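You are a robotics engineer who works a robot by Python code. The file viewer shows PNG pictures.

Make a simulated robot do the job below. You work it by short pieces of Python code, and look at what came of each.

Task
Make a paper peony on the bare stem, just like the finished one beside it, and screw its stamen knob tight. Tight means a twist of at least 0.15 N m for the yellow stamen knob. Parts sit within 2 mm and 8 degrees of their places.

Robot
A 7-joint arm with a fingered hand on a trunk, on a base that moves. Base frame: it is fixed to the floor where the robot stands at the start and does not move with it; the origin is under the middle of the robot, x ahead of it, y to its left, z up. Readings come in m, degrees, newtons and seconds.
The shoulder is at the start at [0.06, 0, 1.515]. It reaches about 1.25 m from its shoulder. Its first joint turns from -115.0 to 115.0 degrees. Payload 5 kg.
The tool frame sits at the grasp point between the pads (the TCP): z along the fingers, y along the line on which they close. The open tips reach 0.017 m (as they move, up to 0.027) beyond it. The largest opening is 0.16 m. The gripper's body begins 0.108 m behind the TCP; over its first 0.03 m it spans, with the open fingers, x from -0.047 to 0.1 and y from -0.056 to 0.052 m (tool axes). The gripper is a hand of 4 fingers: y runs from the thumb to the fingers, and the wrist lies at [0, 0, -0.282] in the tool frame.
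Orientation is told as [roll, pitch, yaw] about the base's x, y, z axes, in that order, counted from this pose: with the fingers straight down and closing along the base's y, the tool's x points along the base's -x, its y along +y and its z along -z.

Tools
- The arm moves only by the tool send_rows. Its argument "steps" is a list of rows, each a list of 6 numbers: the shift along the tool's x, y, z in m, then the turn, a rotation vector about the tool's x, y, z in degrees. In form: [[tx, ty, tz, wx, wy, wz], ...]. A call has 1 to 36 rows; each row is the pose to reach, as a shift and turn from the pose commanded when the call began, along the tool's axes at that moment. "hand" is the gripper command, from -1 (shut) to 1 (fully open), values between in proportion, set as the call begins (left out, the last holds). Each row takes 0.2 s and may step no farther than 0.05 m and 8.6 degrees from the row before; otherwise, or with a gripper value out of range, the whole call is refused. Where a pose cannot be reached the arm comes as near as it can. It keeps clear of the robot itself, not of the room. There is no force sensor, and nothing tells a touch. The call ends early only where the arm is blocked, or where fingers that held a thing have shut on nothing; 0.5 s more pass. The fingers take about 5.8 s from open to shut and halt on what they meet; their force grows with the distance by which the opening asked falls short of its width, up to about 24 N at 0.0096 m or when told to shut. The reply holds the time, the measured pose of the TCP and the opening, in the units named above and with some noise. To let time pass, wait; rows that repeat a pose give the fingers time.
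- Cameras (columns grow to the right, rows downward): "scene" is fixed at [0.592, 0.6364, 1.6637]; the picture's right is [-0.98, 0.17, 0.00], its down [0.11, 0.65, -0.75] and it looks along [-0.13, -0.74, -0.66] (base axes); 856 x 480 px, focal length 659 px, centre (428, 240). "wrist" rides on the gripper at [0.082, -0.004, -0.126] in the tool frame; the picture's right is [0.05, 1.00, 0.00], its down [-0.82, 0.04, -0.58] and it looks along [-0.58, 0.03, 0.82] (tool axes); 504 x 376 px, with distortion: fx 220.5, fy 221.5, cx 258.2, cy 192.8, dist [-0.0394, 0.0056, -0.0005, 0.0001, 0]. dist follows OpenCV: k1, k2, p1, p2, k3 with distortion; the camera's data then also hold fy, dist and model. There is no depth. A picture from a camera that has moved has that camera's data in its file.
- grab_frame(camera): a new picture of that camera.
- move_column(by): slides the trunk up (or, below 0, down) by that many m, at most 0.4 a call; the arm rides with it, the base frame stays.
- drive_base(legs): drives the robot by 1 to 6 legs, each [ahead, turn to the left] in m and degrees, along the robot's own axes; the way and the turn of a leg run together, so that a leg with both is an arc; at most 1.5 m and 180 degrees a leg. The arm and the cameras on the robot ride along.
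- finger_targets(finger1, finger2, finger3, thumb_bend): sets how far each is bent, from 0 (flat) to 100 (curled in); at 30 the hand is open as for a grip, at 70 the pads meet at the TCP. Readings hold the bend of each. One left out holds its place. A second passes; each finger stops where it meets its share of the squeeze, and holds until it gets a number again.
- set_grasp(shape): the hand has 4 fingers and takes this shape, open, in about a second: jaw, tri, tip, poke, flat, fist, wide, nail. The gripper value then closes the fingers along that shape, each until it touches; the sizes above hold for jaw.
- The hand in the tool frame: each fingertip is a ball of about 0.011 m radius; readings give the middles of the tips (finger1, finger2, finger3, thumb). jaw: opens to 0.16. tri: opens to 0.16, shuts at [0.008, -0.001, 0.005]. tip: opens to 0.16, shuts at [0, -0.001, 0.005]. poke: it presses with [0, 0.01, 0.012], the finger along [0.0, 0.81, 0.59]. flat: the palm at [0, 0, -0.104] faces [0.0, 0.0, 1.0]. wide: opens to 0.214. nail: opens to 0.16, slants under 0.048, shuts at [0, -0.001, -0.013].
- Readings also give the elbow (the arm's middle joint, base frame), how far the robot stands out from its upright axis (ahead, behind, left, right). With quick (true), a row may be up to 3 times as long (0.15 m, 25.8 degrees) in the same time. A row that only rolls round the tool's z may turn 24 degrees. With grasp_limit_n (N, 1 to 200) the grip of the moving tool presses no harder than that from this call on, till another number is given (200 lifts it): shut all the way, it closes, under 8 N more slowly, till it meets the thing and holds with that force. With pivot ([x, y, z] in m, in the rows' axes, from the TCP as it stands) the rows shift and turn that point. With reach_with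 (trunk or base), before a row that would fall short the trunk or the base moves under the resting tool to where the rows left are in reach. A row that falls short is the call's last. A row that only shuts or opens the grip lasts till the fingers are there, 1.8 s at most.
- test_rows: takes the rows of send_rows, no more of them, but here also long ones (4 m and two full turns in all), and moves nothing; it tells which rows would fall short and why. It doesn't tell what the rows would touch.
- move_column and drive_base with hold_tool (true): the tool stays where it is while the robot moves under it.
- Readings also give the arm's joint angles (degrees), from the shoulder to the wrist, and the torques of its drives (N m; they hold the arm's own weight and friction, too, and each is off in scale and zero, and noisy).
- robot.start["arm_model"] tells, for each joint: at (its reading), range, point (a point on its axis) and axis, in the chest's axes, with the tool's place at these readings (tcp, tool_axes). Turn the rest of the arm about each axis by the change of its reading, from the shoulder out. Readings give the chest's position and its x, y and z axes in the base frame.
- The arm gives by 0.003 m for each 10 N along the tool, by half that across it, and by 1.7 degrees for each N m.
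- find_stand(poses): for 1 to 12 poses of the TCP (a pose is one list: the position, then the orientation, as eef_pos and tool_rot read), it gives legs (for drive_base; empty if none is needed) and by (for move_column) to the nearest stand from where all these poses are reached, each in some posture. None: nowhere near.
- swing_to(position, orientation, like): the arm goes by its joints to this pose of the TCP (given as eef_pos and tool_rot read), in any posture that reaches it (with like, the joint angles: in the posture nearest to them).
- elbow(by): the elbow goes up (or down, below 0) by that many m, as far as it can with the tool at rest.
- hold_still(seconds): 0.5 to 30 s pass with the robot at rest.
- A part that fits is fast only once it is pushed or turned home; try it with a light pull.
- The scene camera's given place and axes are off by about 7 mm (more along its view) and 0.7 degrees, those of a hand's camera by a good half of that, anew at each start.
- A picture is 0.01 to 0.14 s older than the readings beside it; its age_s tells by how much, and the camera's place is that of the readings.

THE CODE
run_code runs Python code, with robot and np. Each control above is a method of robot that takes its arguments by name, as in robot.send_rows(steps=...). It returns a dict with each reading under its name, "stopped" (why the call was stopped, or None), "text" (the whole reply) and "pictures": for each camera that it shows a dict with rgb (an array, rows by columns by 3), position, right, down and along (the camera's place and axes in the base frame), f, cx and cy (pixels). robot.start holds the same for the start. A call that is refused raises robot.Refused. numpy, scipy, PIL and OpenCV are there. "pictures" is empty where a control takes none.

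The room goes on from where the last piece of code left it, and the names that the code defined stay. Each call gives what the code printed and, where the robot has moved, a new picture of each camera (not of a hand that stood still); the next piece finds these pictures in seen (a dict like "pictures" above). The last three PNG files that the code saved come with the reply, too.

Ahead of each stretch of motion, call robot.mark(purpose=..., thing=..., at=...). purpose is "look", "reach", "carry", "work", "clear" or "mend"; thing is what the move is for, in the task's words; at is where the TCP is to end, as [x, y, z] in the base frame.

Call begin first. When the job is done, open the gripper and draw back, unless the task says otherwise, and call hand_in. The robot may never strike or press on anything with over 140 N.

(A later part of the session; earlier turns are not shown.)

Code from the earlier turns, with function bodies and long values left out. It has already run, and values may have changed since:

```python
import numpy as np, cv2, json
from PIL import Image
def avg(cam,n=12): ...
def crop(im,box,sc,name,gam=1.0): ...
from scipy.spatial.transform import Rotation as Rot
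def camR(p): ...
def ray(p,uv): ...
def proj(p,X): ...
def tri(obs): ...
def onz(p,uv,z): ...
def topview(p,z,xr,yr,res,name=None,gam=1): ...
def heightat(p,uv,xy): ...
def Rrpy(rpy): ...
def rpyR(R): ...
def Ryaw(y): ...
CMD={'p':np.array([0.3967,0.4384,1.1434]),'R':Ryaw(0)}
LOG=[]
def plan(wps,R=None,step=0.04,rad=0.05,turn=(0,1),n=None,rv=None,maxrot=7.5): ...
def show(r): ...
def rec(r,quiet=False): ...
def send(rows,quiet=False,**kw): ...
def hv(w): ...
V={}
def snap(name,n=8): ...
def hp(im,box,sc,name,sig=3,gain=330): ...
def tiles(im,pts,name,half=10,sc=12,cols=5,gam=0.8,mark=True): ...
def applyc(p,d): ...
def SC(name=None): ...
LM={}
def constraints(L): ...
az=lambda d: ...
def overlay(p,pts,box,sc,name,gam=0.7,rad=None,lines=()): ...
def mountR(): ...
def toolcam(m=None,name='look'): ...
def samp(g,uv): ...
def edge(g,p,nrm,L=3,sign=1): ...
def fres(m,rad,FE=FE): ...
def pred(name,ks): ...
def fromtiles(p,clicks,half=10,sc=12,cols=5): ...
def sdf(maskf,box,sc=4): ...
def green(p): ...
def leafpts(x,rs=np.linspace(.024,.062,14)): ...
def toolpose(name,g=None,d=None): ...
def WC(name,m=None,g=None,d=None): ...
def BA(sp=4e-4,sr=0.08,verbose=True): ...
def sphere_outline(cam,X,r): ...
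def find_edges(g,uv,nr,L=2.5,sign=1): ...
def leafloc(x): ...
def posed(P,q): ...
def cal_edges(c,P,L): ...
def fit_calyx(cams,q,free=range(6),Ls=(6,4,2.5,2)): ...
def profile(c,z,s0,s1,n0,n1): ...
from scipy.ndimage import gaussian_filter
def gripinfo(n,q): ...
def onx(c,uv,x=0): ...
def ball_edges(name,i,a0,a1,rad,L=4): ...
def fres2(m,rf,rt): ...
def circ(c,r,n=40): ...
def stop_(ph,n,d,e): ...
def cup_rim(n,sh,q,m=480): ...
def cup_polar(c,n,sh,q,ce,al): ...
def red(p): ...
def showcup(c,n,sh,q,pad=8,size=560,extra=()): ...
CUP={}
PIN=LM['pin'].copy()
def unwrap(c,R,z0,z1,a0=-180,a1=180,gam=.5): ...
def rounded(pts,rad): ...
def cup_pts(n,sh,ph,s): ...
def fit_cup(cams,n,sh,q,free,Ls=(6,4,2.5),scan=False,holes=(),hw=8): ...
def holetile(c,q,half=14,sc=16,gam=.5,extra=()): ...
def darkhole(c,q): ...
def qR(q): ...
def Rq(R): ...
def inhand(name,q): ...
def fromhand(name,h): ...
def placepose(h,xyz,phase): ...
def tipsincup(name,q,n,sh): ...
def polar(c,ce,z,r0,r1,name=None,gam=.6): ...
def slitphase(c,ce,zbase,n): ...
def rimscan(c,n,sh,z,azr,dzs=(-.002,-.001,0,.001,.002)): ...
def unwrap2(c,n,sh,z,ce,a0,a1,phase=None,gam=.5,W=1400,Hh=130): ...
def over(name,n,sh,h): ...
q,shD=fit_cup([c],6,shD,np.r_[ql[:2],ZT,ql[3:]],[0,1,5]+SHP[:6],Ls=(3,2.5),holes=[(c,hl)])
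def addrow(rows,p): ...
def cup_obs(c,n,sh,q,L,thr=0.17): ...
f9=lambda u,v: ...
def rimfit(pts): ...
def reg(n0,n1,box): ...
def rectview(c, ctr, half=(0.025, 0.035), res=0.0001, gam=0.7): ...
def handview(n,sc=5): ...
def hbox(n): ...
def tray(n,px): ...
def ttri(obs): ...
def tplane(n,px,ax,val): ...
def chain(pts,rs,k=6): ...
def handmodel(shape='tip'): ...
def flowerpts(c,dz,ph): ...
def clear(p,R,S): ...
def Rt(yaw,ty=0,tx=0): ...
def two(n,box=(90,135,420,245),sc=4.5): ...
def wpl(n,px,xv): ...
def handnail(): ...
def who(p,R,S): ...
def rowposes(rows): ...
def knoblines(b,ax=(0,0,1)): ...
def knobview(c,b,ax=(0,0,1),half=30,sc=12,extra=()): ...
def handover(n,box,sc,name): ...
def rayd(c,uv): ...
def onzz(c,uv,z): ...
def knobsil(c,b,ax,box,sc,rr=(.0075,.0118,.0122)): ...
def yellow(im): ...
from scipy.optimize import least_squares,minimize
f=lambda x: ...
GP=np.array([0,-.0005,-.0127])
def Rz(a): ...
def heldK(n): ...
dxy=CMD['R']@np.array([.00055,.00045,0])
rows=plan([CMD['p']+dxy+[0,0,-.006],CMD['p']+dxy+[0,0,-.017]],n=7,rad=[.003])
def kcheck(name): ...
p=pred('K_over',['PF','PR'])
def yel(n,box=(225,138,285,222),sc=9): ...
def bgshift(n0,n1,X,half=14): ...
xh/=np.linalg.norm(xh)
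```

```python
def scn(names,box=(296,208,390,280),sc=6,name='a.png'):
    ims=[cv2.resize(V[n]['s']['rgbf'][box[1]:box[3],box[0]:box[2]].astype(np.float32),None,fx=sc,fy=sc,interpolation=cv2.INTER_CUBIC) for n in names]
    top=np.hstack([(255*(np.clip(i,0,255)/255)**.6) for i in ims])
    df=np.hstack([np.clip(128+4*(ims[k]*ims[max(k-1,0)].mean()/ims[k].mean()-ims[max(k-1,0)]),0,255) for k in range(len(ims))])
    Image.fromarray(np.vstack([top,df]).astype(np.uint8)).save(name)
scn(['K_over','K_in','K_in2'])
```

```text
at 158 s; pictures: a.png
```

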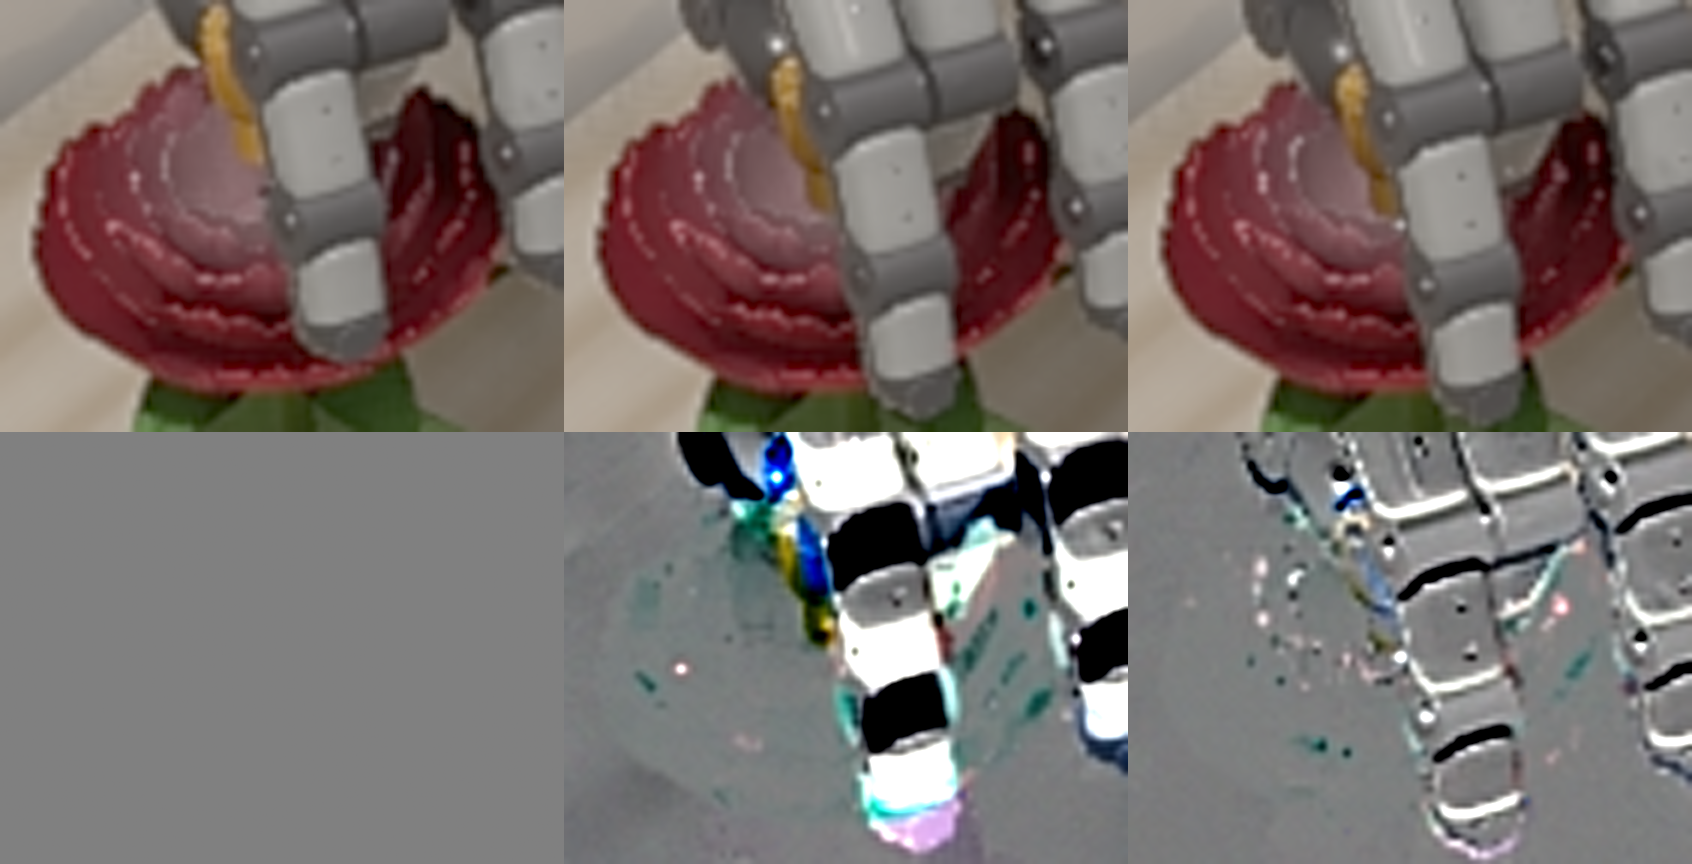

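```python
send(plan([CMD['p']+[0,0,.0022]],n=3),hand=hv(0.026))
kcheck('K_rel')
print(reg('K_in','K_rel',(240,188,270,212)))
Image.fromarray(np.hstack([yel('K_in'),yel('K_rel')])).save('b.png')
scn(['K_in','K_rel'],name='c.png')
```

```text
t 159.3 stopped None pos [0.5904, -0.1592, 0.9908] rot [5.0, -8.6, 25.3] open 0.0254
 cmd [ 0.5903 -0.1592  0.99  ] [ 4.8577 -8.5024 25.0944] err mm [ 0.0765 -0.0362  0.8095]
 bend [4.0, 69.0, 7.0, 54.0] tips [[0.0297, 0.1218, -0.0112], [-0.0003, 0.0224, -0.0106], [-0.0298, 0.1169, -0.008], [-0.0006, -0.0247, -0.0139]]
 q [32.7, 61.5, 12.5, 114.3, -18.9, 3.5, -123.7] tau [-1.24, -42.92, 5.34, -3.53, 0.27, 0.26, 0.5] chest [-0.0008, 0.0002, 1.5156]
held base [ 0.5895 -0.1618  0.9665] [0.    0.    0.999]
Traceback (most recent call last):
  File "code124", line 3, in <module>
    print(reg('K_in','K_rel',(240,188,270,212)))
          ~~~^^^^^^^^^^^^^^^^^^^^^^^^^^^^^^^^^^
  File "code95", line 8, in reg
    cc,M=cv2.findTransformECC(a,b,np.eye(2,3,dtype=np.float32),cv2.MOTION_TRANSLATION); return (M[:,2]/4).round(2),round(cc,2)
         ~~~~~~~~~~~~~~~~~~~~^^^^^^^^^^^^^^^^^^^^^^^^^^^^^^^^^^^^^^^^^^^^^^^^^^^^^^^^^
cv2.error: OpenCV(4.12.0) /io/opencv/modules/video/src/ecc.cpp:589: error: (-7:Iterations do not converge) The algorithm stopped before its convergence. The correlation is going to be minimized. Images may be uncorrelated or non-overlapped in function 'findTransformECC'
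at 159 s; pictures: scene, wrist, a.png, c.png
```

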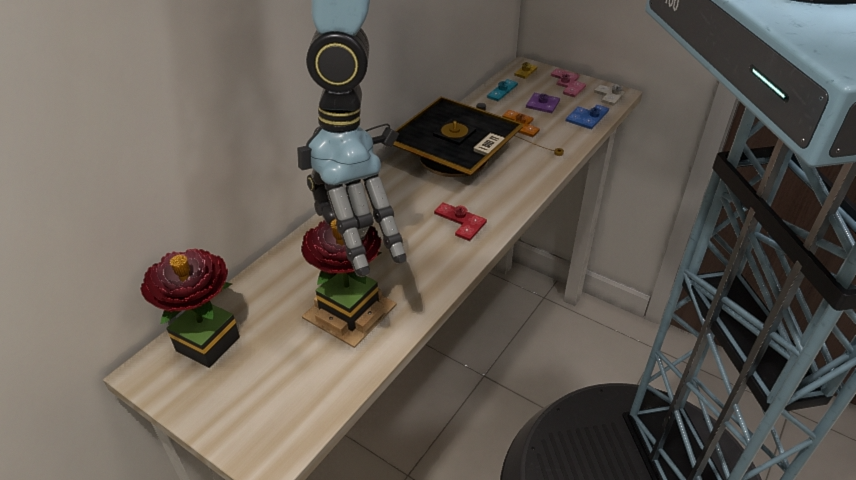

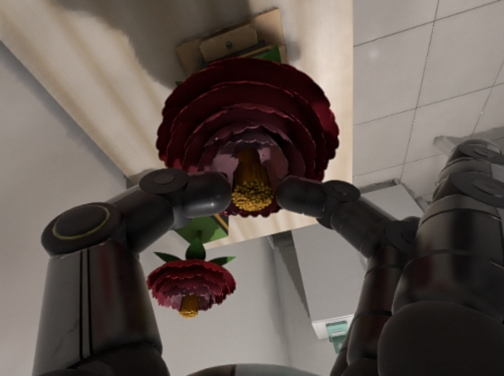

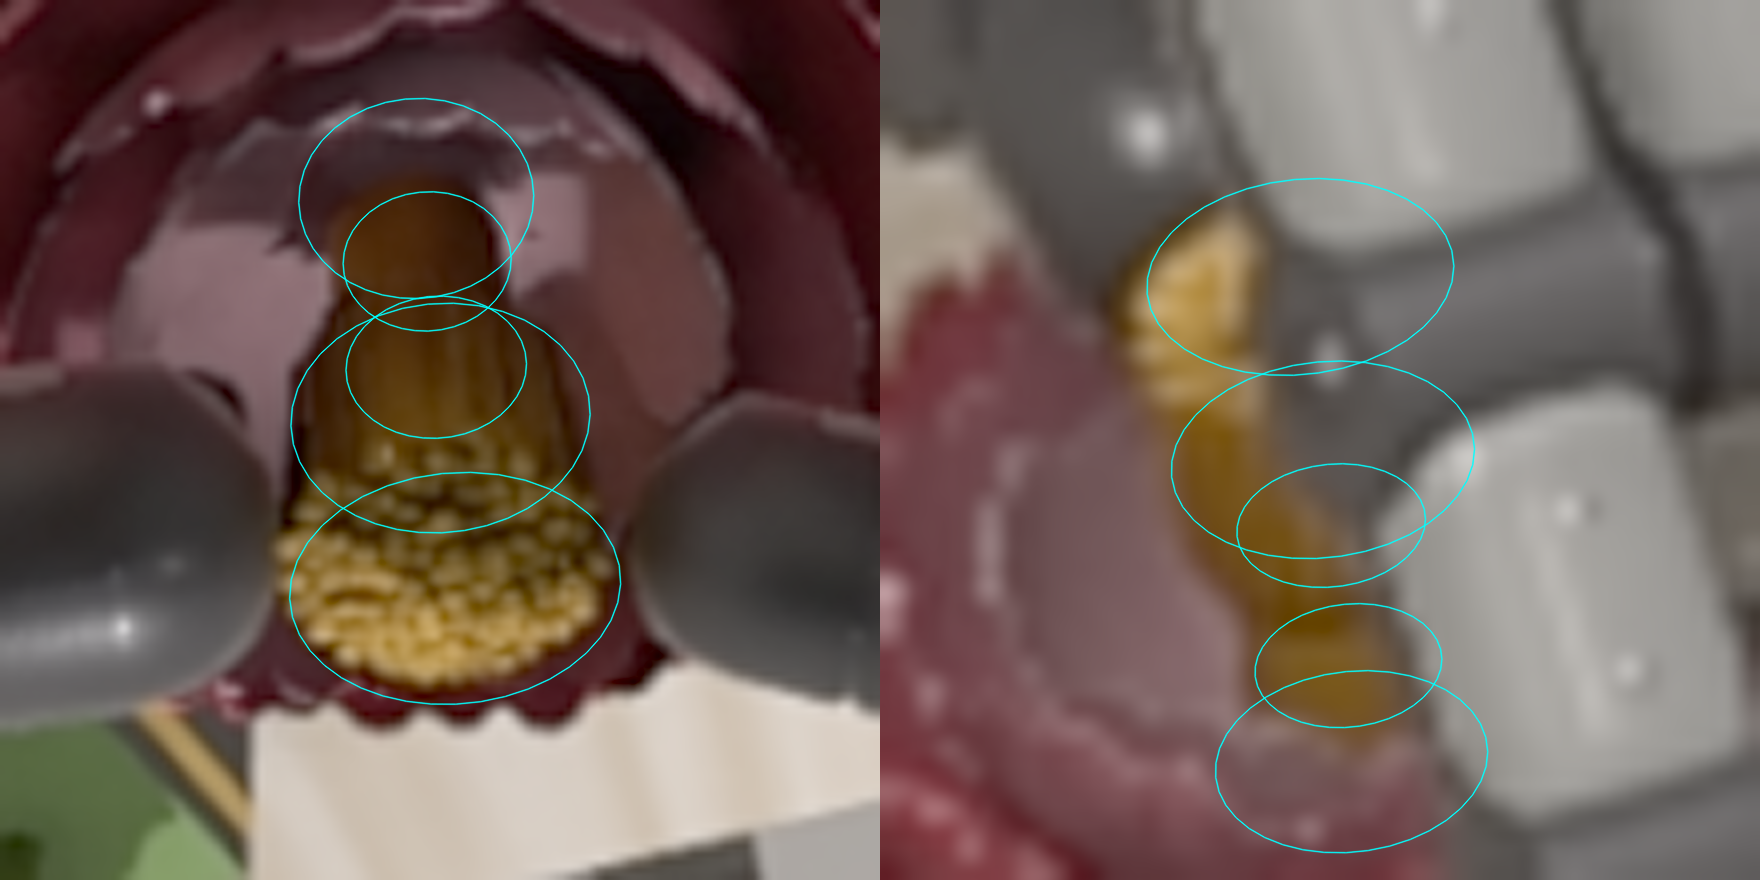

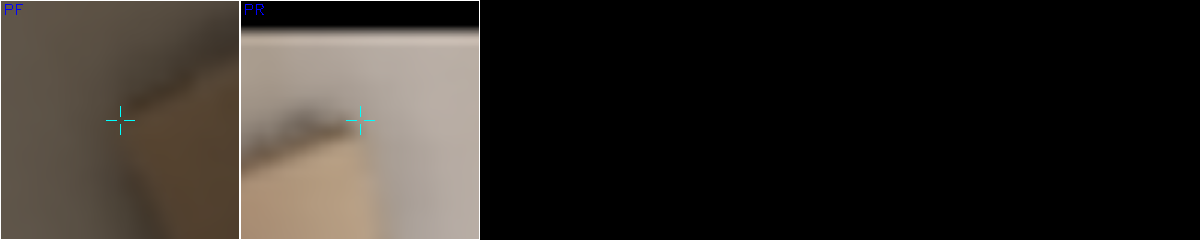

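```python
print(LOG[-1]['r']["joints allow a turn about the tool's z of"])
def yellow2(im):
    im=im.astype(float)+2; return np.clip((1-im[...,2]/im[...,1]-.12)/.35,0,1)
def fitknob(n,b0,free=(2,3,4),ax0=(0,0,1),show=None):
    c=WC(n); u=proj(c,np.array(b0)+[0,0,.024])[0].round().astype(int); box=np.array([u[0]-28,u[1]-40,u[0]+28,u[1]+40])
    Y=yellow2(c['rgbf'][box[1]:box[3],box[0]:box[2]]); free=list(free)
    def un(x):
        v=np.zeros(5); v[free]=x; return np.array(b0)+v[:3]/1000,np.array(ax0)+np.r_[v[3:]/40,0]
    f=lambda x:((gaussian_filter(knobsil(c,*un(x),box,8,rr=(.0079,.0118,.0124)),.6)-Y)**2).sum()
    o=minimize(f,np.zeros(len(free)),method='Nelder-Mead',options=dict(initial_simplex=np.r_[np.zeros((1,len(free))),np.eye(len(free))*.8],xatol=.02,fatol=.02))
    b,ax=un(o.x); print(n,'base',b.round(5),'tilt deg',np.degrees(ax[:2]).round(1),'top',(b+ax*.04).round(5),round(o.fun,1)); return b,ax
fitknob('K_in',heldK('K_in')[0],(0,1,3,4))
fitknob('K_in',heldK('K_in')[0],(0,1,2))
b,ax=fitknob('K_rel',np.r_[PIN[:2],.962],(0,1,2))
b,ax=fitknob('K_rel',np.r_[PIN[:2],.962])
Image.fromarray(np.hstack([knobview(WC('K_rel'),b,ax,half=55,sc=8),knobview(SC('K_rel'),b,ax,half=22,sc=20)])).save('a.png')
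scn(['K_in','K_rel'],name='c.png')
```

```text
[360.0, -100.0]
K_in base [ 0.5908 -0.1615  0.9665] tilt deg [1.3 1.6] top [ 0.5917 -0.1603  1.0065] 134.2
K_in base [ 0.5883 -0.1627  0.97  ] tilt deg [0. 0.] top [ 0.5883 -0.1627  1.01  ] 108.1
K_rel base [ 0.5899 -0.1623  0.9651] tilt deg [0. 0.] top [ 0.5899 -0.1623  1.0051] 94.1
K_rel base [ 0.5902 -0.162   0.9642] tilt deg [1.3 0.9] top [ 0.5911 -0.1614  1.0042] 93.4
at 159 s; pictures: a.png, c.png
```

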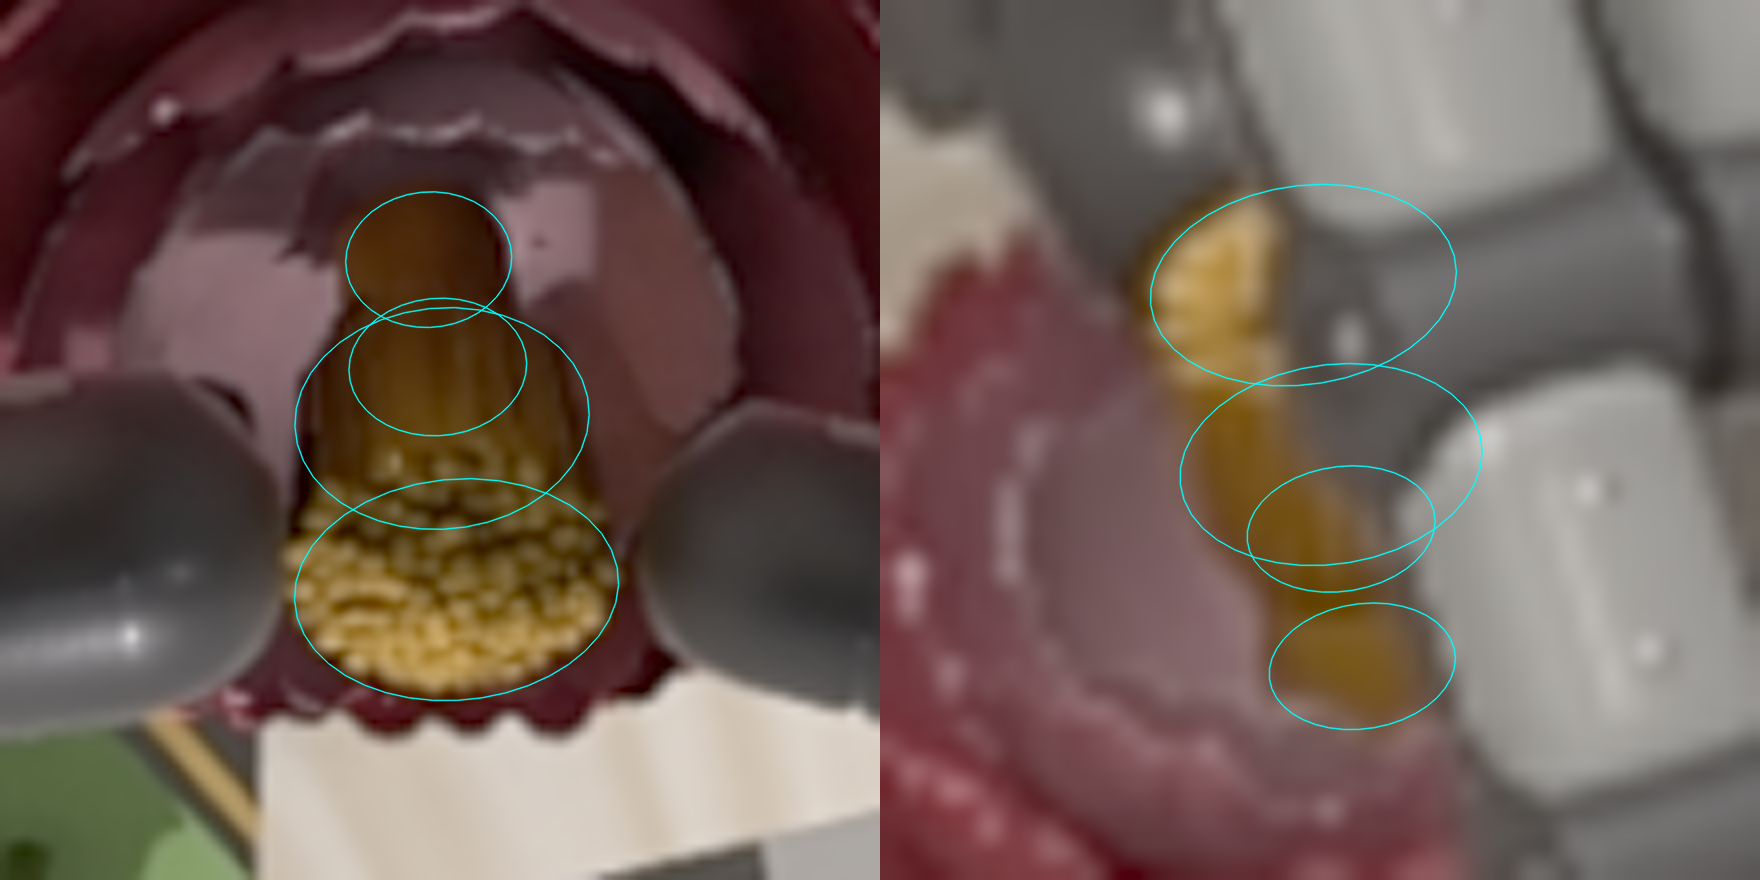

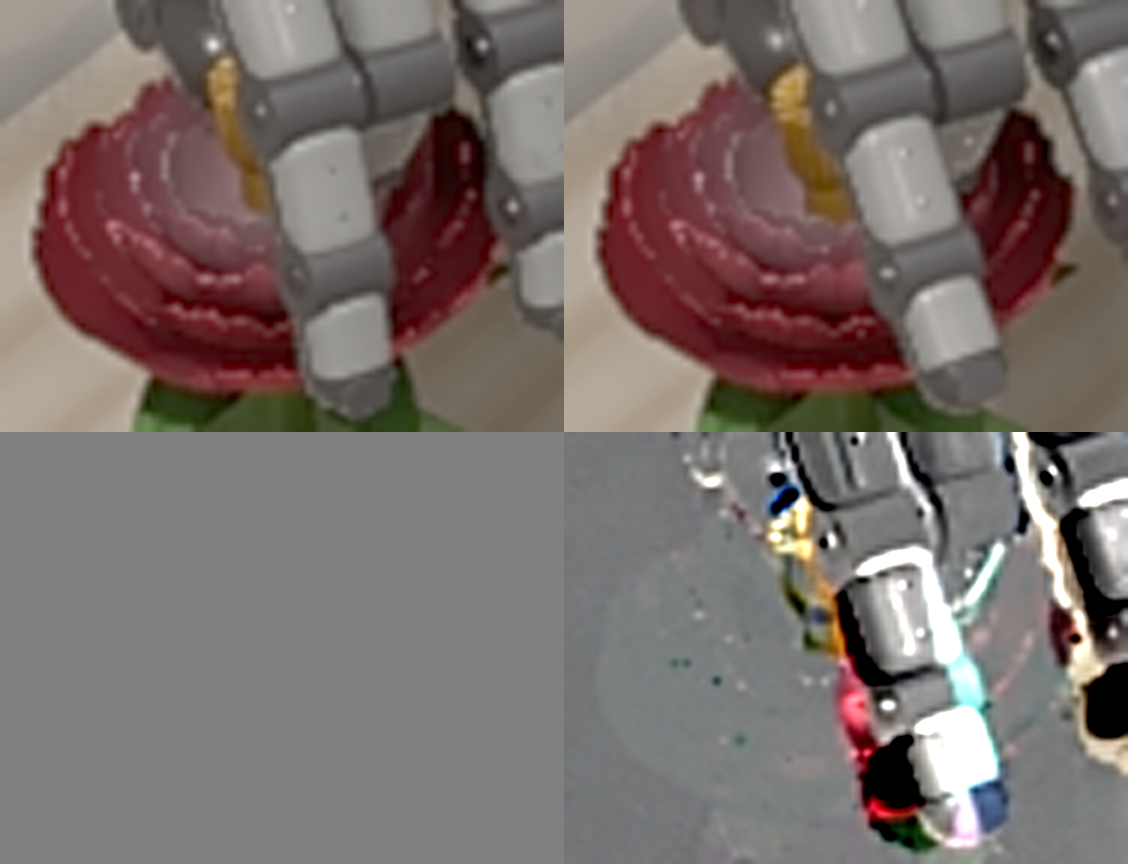

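```python
def torows(P): return np.array([np.r_[(p-CMD['p'])@CMD['R'],Rot.from_matrix(CMD['R'].T@R).as_rotvec(degrees=True)] for p,R in P])
R1=Ryaw(55); p1=np.r_[PIN[:2],0.989]
g0=CMD['p']+CMD['R']@GP; g1=p1+R1@GP; rv=Rot.from_matrix(CMD['R'].T@R1).as_rotvec()
P=[]
for t in np.arange(1,7)/6:
    u=.4*t+.6*(3*t*t-2*t**3); R=CMD['R']@Rot.from_rotvec(rv*u).as_matrix()
    g=g0+(g1-g0)*u+[0,0,.0022*np.sin(np.pi*t)]+R[:,1]*.0008*np.sin(np.pi*t); P.append((g-R@GP,R))
rows=torows(P); print(g0,g1,np.linalg.norm(np.diff(np.r_[np.zeros((1,3)),rows[:,3:]],axis=0),axis=1))
robot.mark(purpose='reach',thing='yellow stamen knob',at=[float(x) for x in p1])
send(rows,hand=hv(0.029))
print(LOG[-1]['r']["joints allow a turn about the tool's z of"])
def kc2(name,zb,prev=None):
    w,s=snap(name,16); c=WC(name); cs=SC(name); b=np.r_[PIN[:2],zb]
    Image.fromarray(np.hstack([knobview(c,b,half=55,sc=8),knobview(cs,b,half=22,sc=20)])).save('a.png')
kc2('K_w1',.963)
```

```text
[ 0.5893 -0.1614  1.0025] [ 0.5906 -0.1623  1.0017] [3.4542 5.5267 6.563  6.563  5.5267 3.4542]
t 161.0 stopped None pos [0.5914, -0.1621, 0.9909] rot [0.0, -0.1, 55.0] open 0.029
 cmd [ 0.5902 -0.162   0.989 ] [ 0.  0. 55.] err mm [ 1.1953 -0.1003  1.9   ]
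 bend [1.0, 68.0, 2.0, 53.0] tips [[0.0299, 0.1249, -0.0144], [-0.0005, 0.0254, -0.0115], [-0.0295, 0.1235, -0.0151], [-0.0006, -0.0279, -0.0135]]
 q [21.1, 60.4, 4.5, 112.7, -28.9, 8.0, -135.1] tau [-1.1, -44.14, 2.41, -4.05, 0.21, 0.22, 0.55] chest [0.0006, 0.0, 1.5139]
[360.0, -80.0]
at 161 s; pictures: scene, wrist, a.png
```

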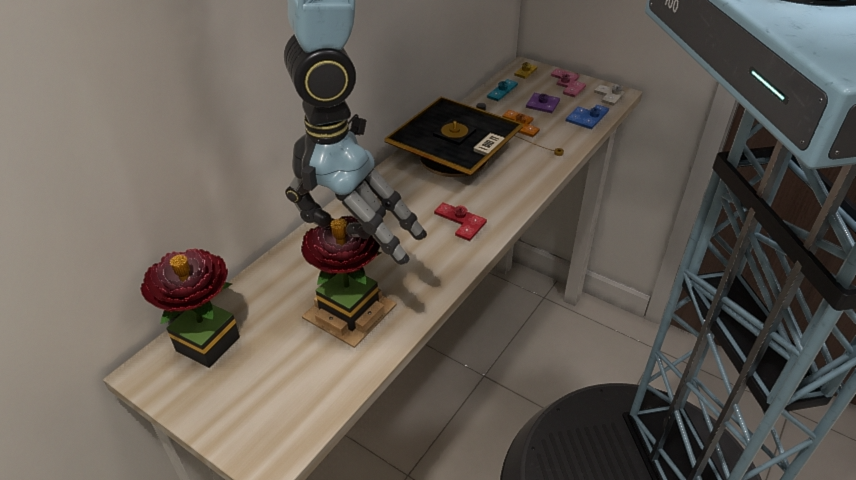

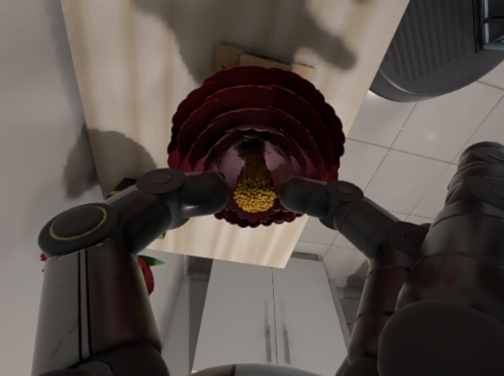

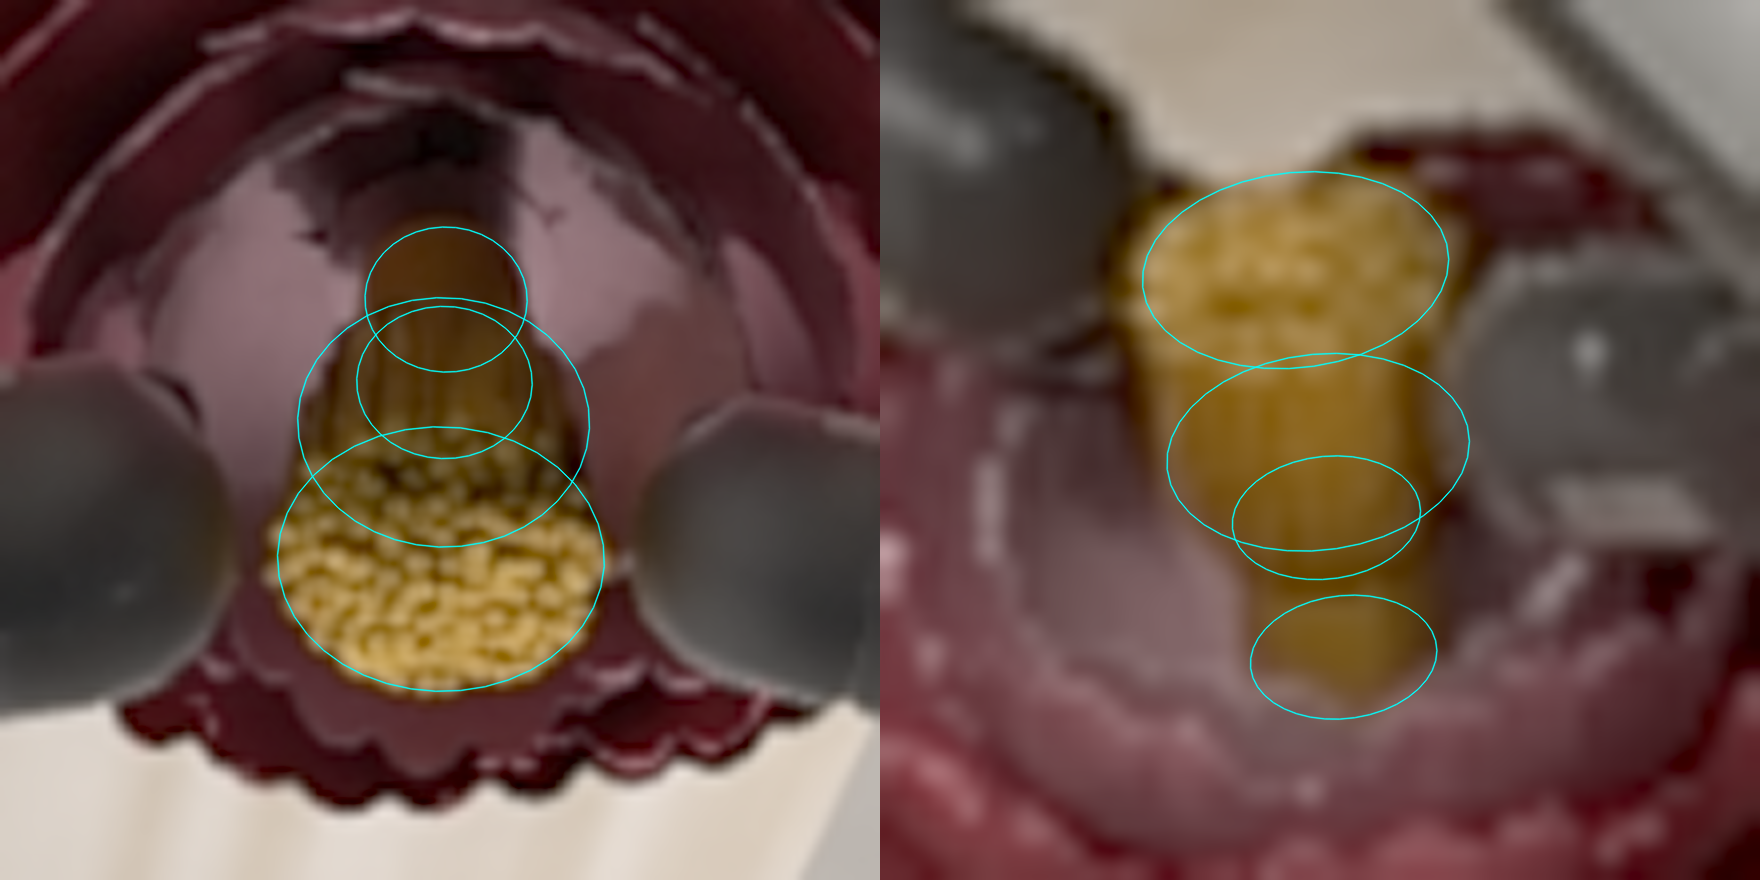

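```python
robot.mark(purpose='work',thing='yellow stamen knob',at=[float(x) for x in CMD['p']-[0,0,.001]])
send([[0,0,0,0,0,0]],hand=hv(0.011),grasp_limit_n=10)
snap('K_g1',12)
def turnrows(ang,dz,maxstep=22):
    for N in range(2,37):
        t=np.arange(1,N+1)/N; v=np.minimum(np.minimum(np.arange(1,N+1),np.arange(N,0,-1))/2.,1); u=np.cumsum(v)/v.sum()
        if abs(ang)*np.diff(np.r_[0,u]).max()<=maxstep: break
    rows=np.zeros((N,6)); rows[:,5]=ang*u; rows[:,2]=dz*u; return rows
if 0.016<LOG[-1]['r']['opening']<0.023:
    rows=turnrows(123,.0009,18)
    try: send(rows)
    except robot.Refused as e: print('refused',e)
kc2('K_t1',.963)
scn(['K_w1','K_g1','K_t1'],name='c.png')
```

```text
t 162.4 stopped None pos [0.5908, -0.1629, 0.9894] rot [0.0, 0.0, 54.7] open 0.0207
 cmd [ 0.5902 -0.162   0.989 ] [ 0.  0. 55.] err mm [ 0.5953 -0.9003  0.4   ]
 bend [16.0, 71.0, 16.0, 55.0] tips [[0.03, 0.1071, 0.0002], [0.0001, 0.0192, -0.0116], [-0.03, 0.1092, -0.0028], [0.0004, -0.0234, -0.0154]]
 q [20.9, 60.5, 4.4, 112.6, -28.8, 7.9, -135.0] tau [-1.58, -45.55, 2.67, -4.83, 0.13, 0.01, 0.46] chest [0.0005, -0.0003, 1.514]
t 164.5 stopped None pos [0.5909, -0.1633, 0.9891] rot [0.0, 0.1, -68.2] open 0.0204
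 cmd [ 0.5902 -0.162   0.9881] [ -0.   0. -68.] err mm [ 0.6953 -1.3003  1.    ]
 bend [15.0, 71.0, 26.0, 55.0] tips [[0.0303, 0.1093, -0.0021], [0.0001, 0.0192, -0.0116], [-0.03, 0.0958, 0.0039], [0.0004, -0.0234, -0.0154]]
 q [13.1, 60.7, -4.6, 112.4, 30.5, 8.0, -67.4] tau [-1.52, -43.77, -0.1, -3.83, 0.06, 0.32, 0.5] chest [-0.0007, -0.0001, 1.5155]
at 165 s; pictures: scene, wrist, a.png, c.png
```

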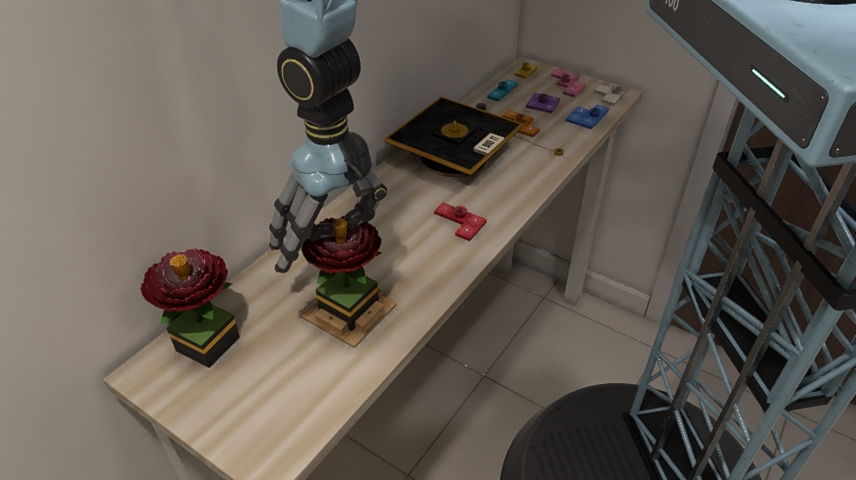

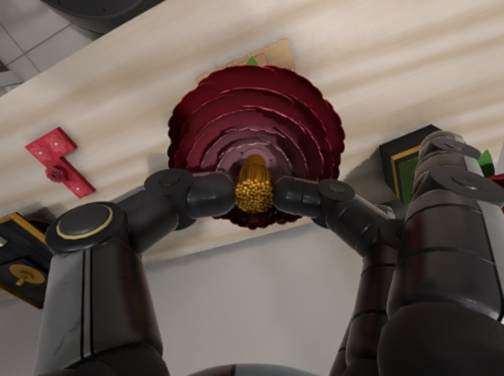

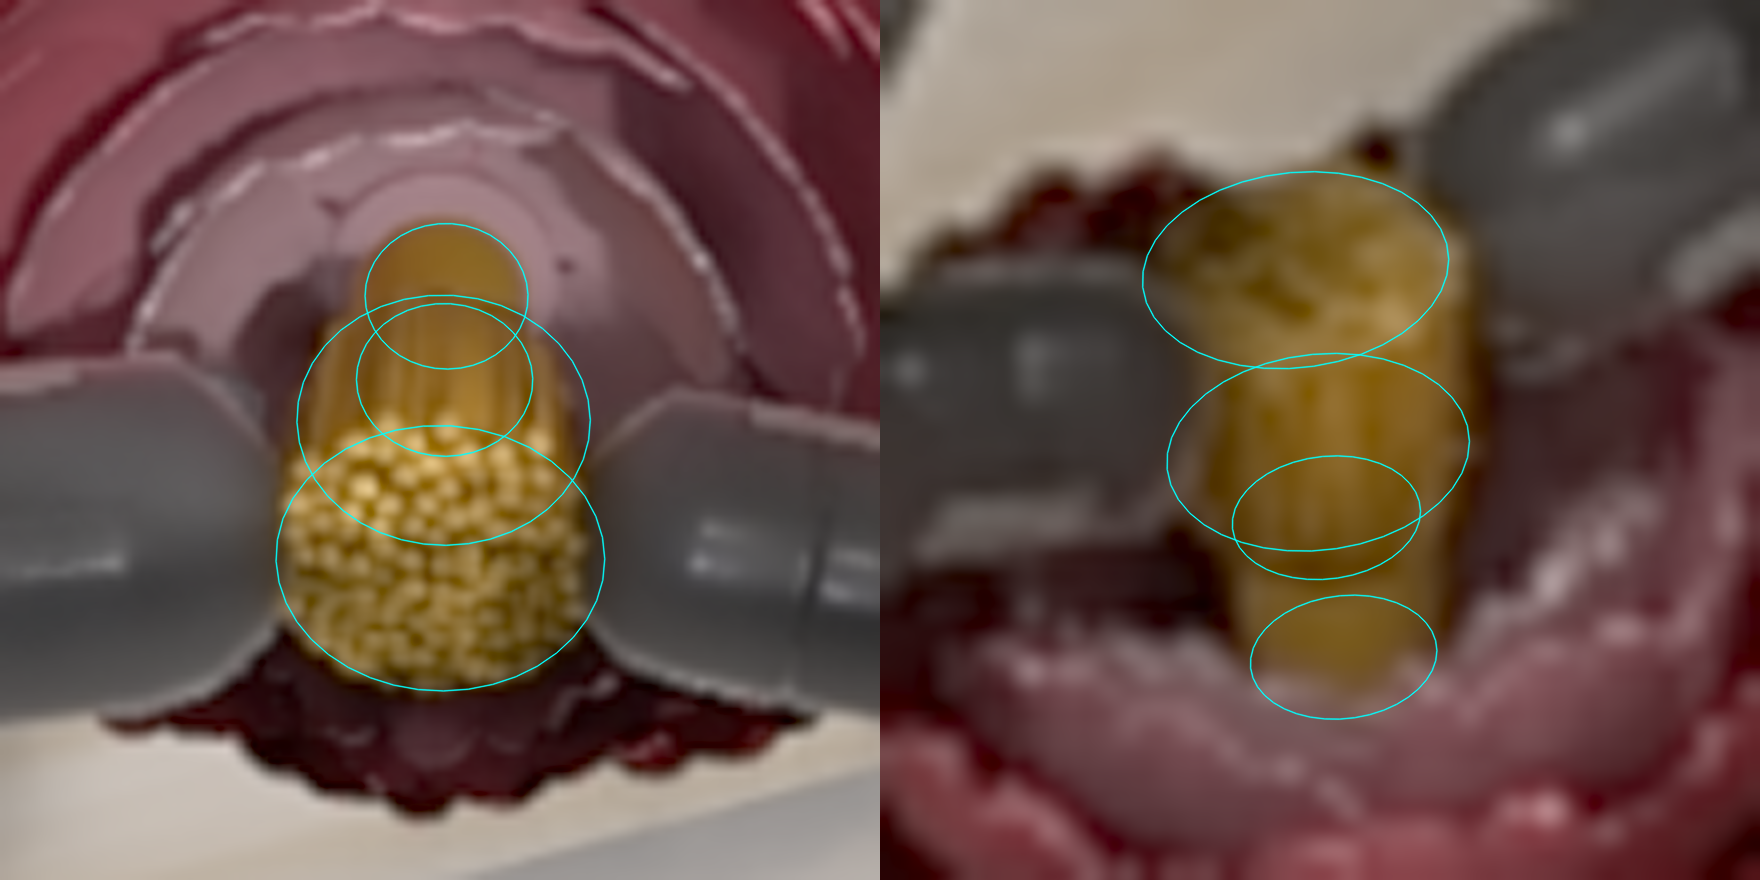

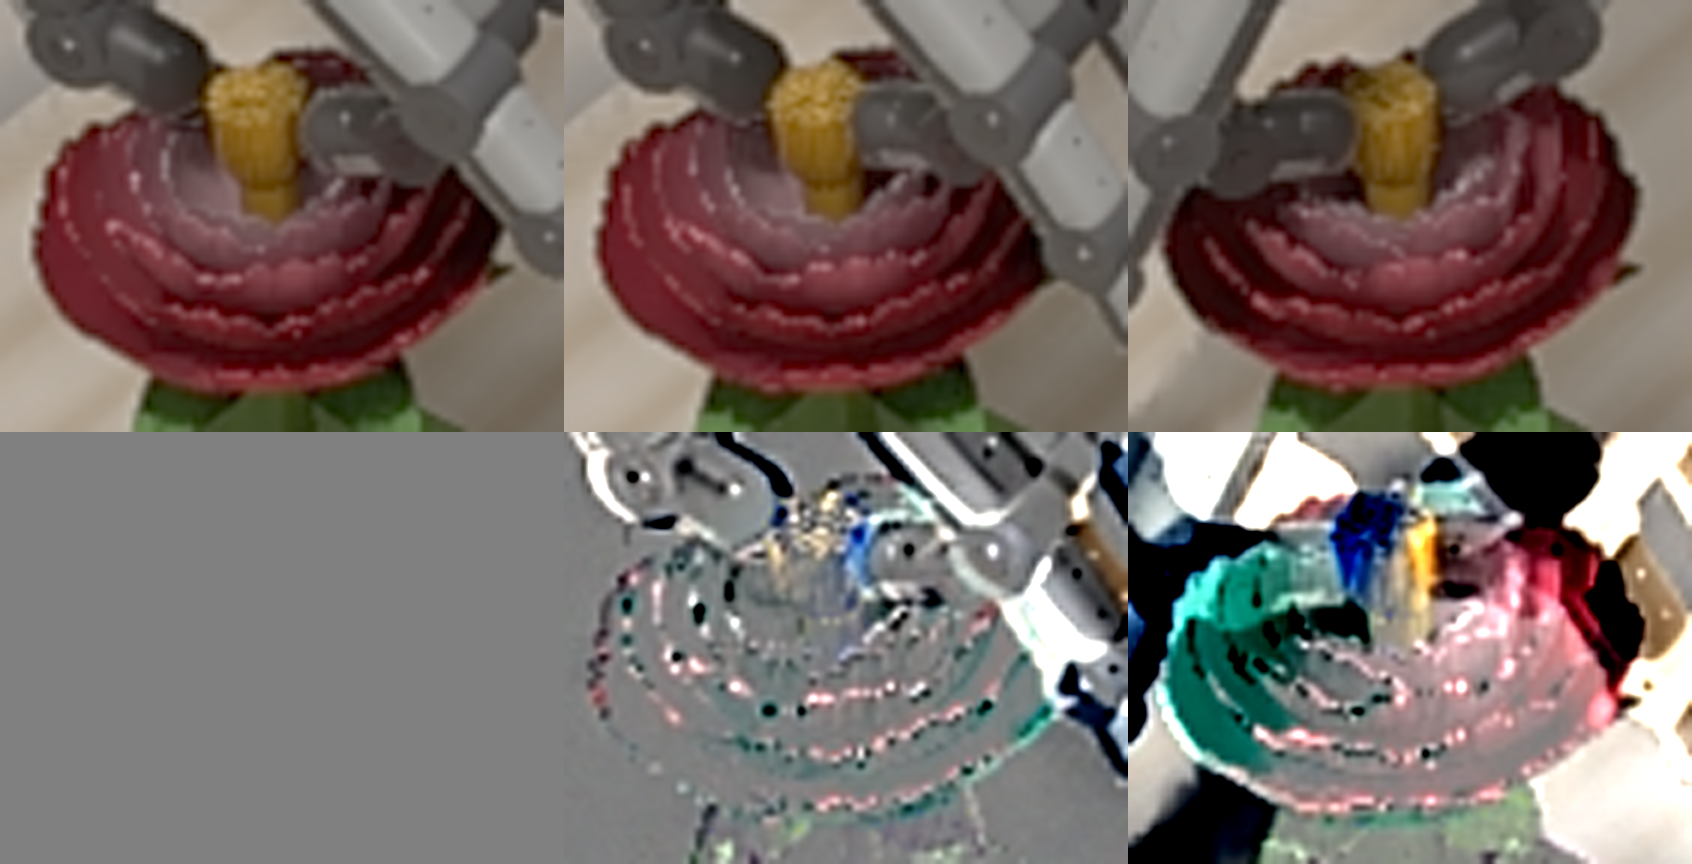

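```python
print(CUP)
c=WC('K_t1'); cs=SC('K_t1')
print('E phase',slitphase(c,PIN[:2]+[-.0008,0],0.9525,5))
try: print('in-hand',reg('K_g1','K_t1',(240,184,270,208)))
except Exception as e: print('reg fail')
Image.fromarray(np.hstack([yel('K_w1'),yel('K_g1'),yel('K_t1')])).save('a.png')
qD=np.r_[PIN[:2]+[-.0008,0],.949,0,0,52.5]
Image.fromarray(np.hstack([showcup(c,6,shD,qD,size=800,pad=20),showcup(WC('E_up'),6,shD,np.r_[PIN[:2],.949,0,0,52.5],size=800,pad=20)])).save('b.png')
scn(['K_pre','K_t1'],box=(296,208,400,350),sc=5,name='c.png')
```

```text
{'B': {'n': 8, 'q': array([ 0.4475, -0.2654,  0.7983,  0.    ,  0.    , 21.725 ]), 'sh': array([ 0.0547,  0.0324, 86.8752,  0.1267,  0.0628,  0.0009, -0.0005,  0.4931])}, 'A': {'n': 9, 'q': array([ 0.4927, -0.4727,  0.7983,  0.    ,  0.    ,  6.5504]), 'sh': array([ 0.0648,  0.0251, 87.9636,  0.1222,  0.0653,  0.001 , -0.0003,  0.5036])}, 'C': {'n': 7, 'q': array([ 0.6232, -0.3689,  0.7983,  0.    ,  0.    ,  6.0617]), 'sh': array([ 0.0447,  0.037 , 82.7917,  0.1404,  0.0504,  0.0011, -0.0008,  0.5   ])}, 'D': {'n': 6, 'q': array([ 0.1985, -0.4601,  0.7983,  0.    ,  0.    , 39.1829]), 'sh': array([ 0.0351,  0.038 , 88.8538,  0.1548,  0.0524,  0.0008, -0.0012,  0.5046])}, 'E': {'n': 5, 'q': array([ 0.131 , -0.5371,  0.7983,  0.    ,  0.    , -0.9133]), 'sh': array([ 0.0271,  0.0284, 90.6383,  0.1676,  0.049 ,  0.001 , -0.0007,  0.5   ])}}
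E phase 33.75
in-hand (array([0.68, 0.  ], dtype=float32), 0.7)
at 165 s; pictures: a.png, b.png, c.png
```

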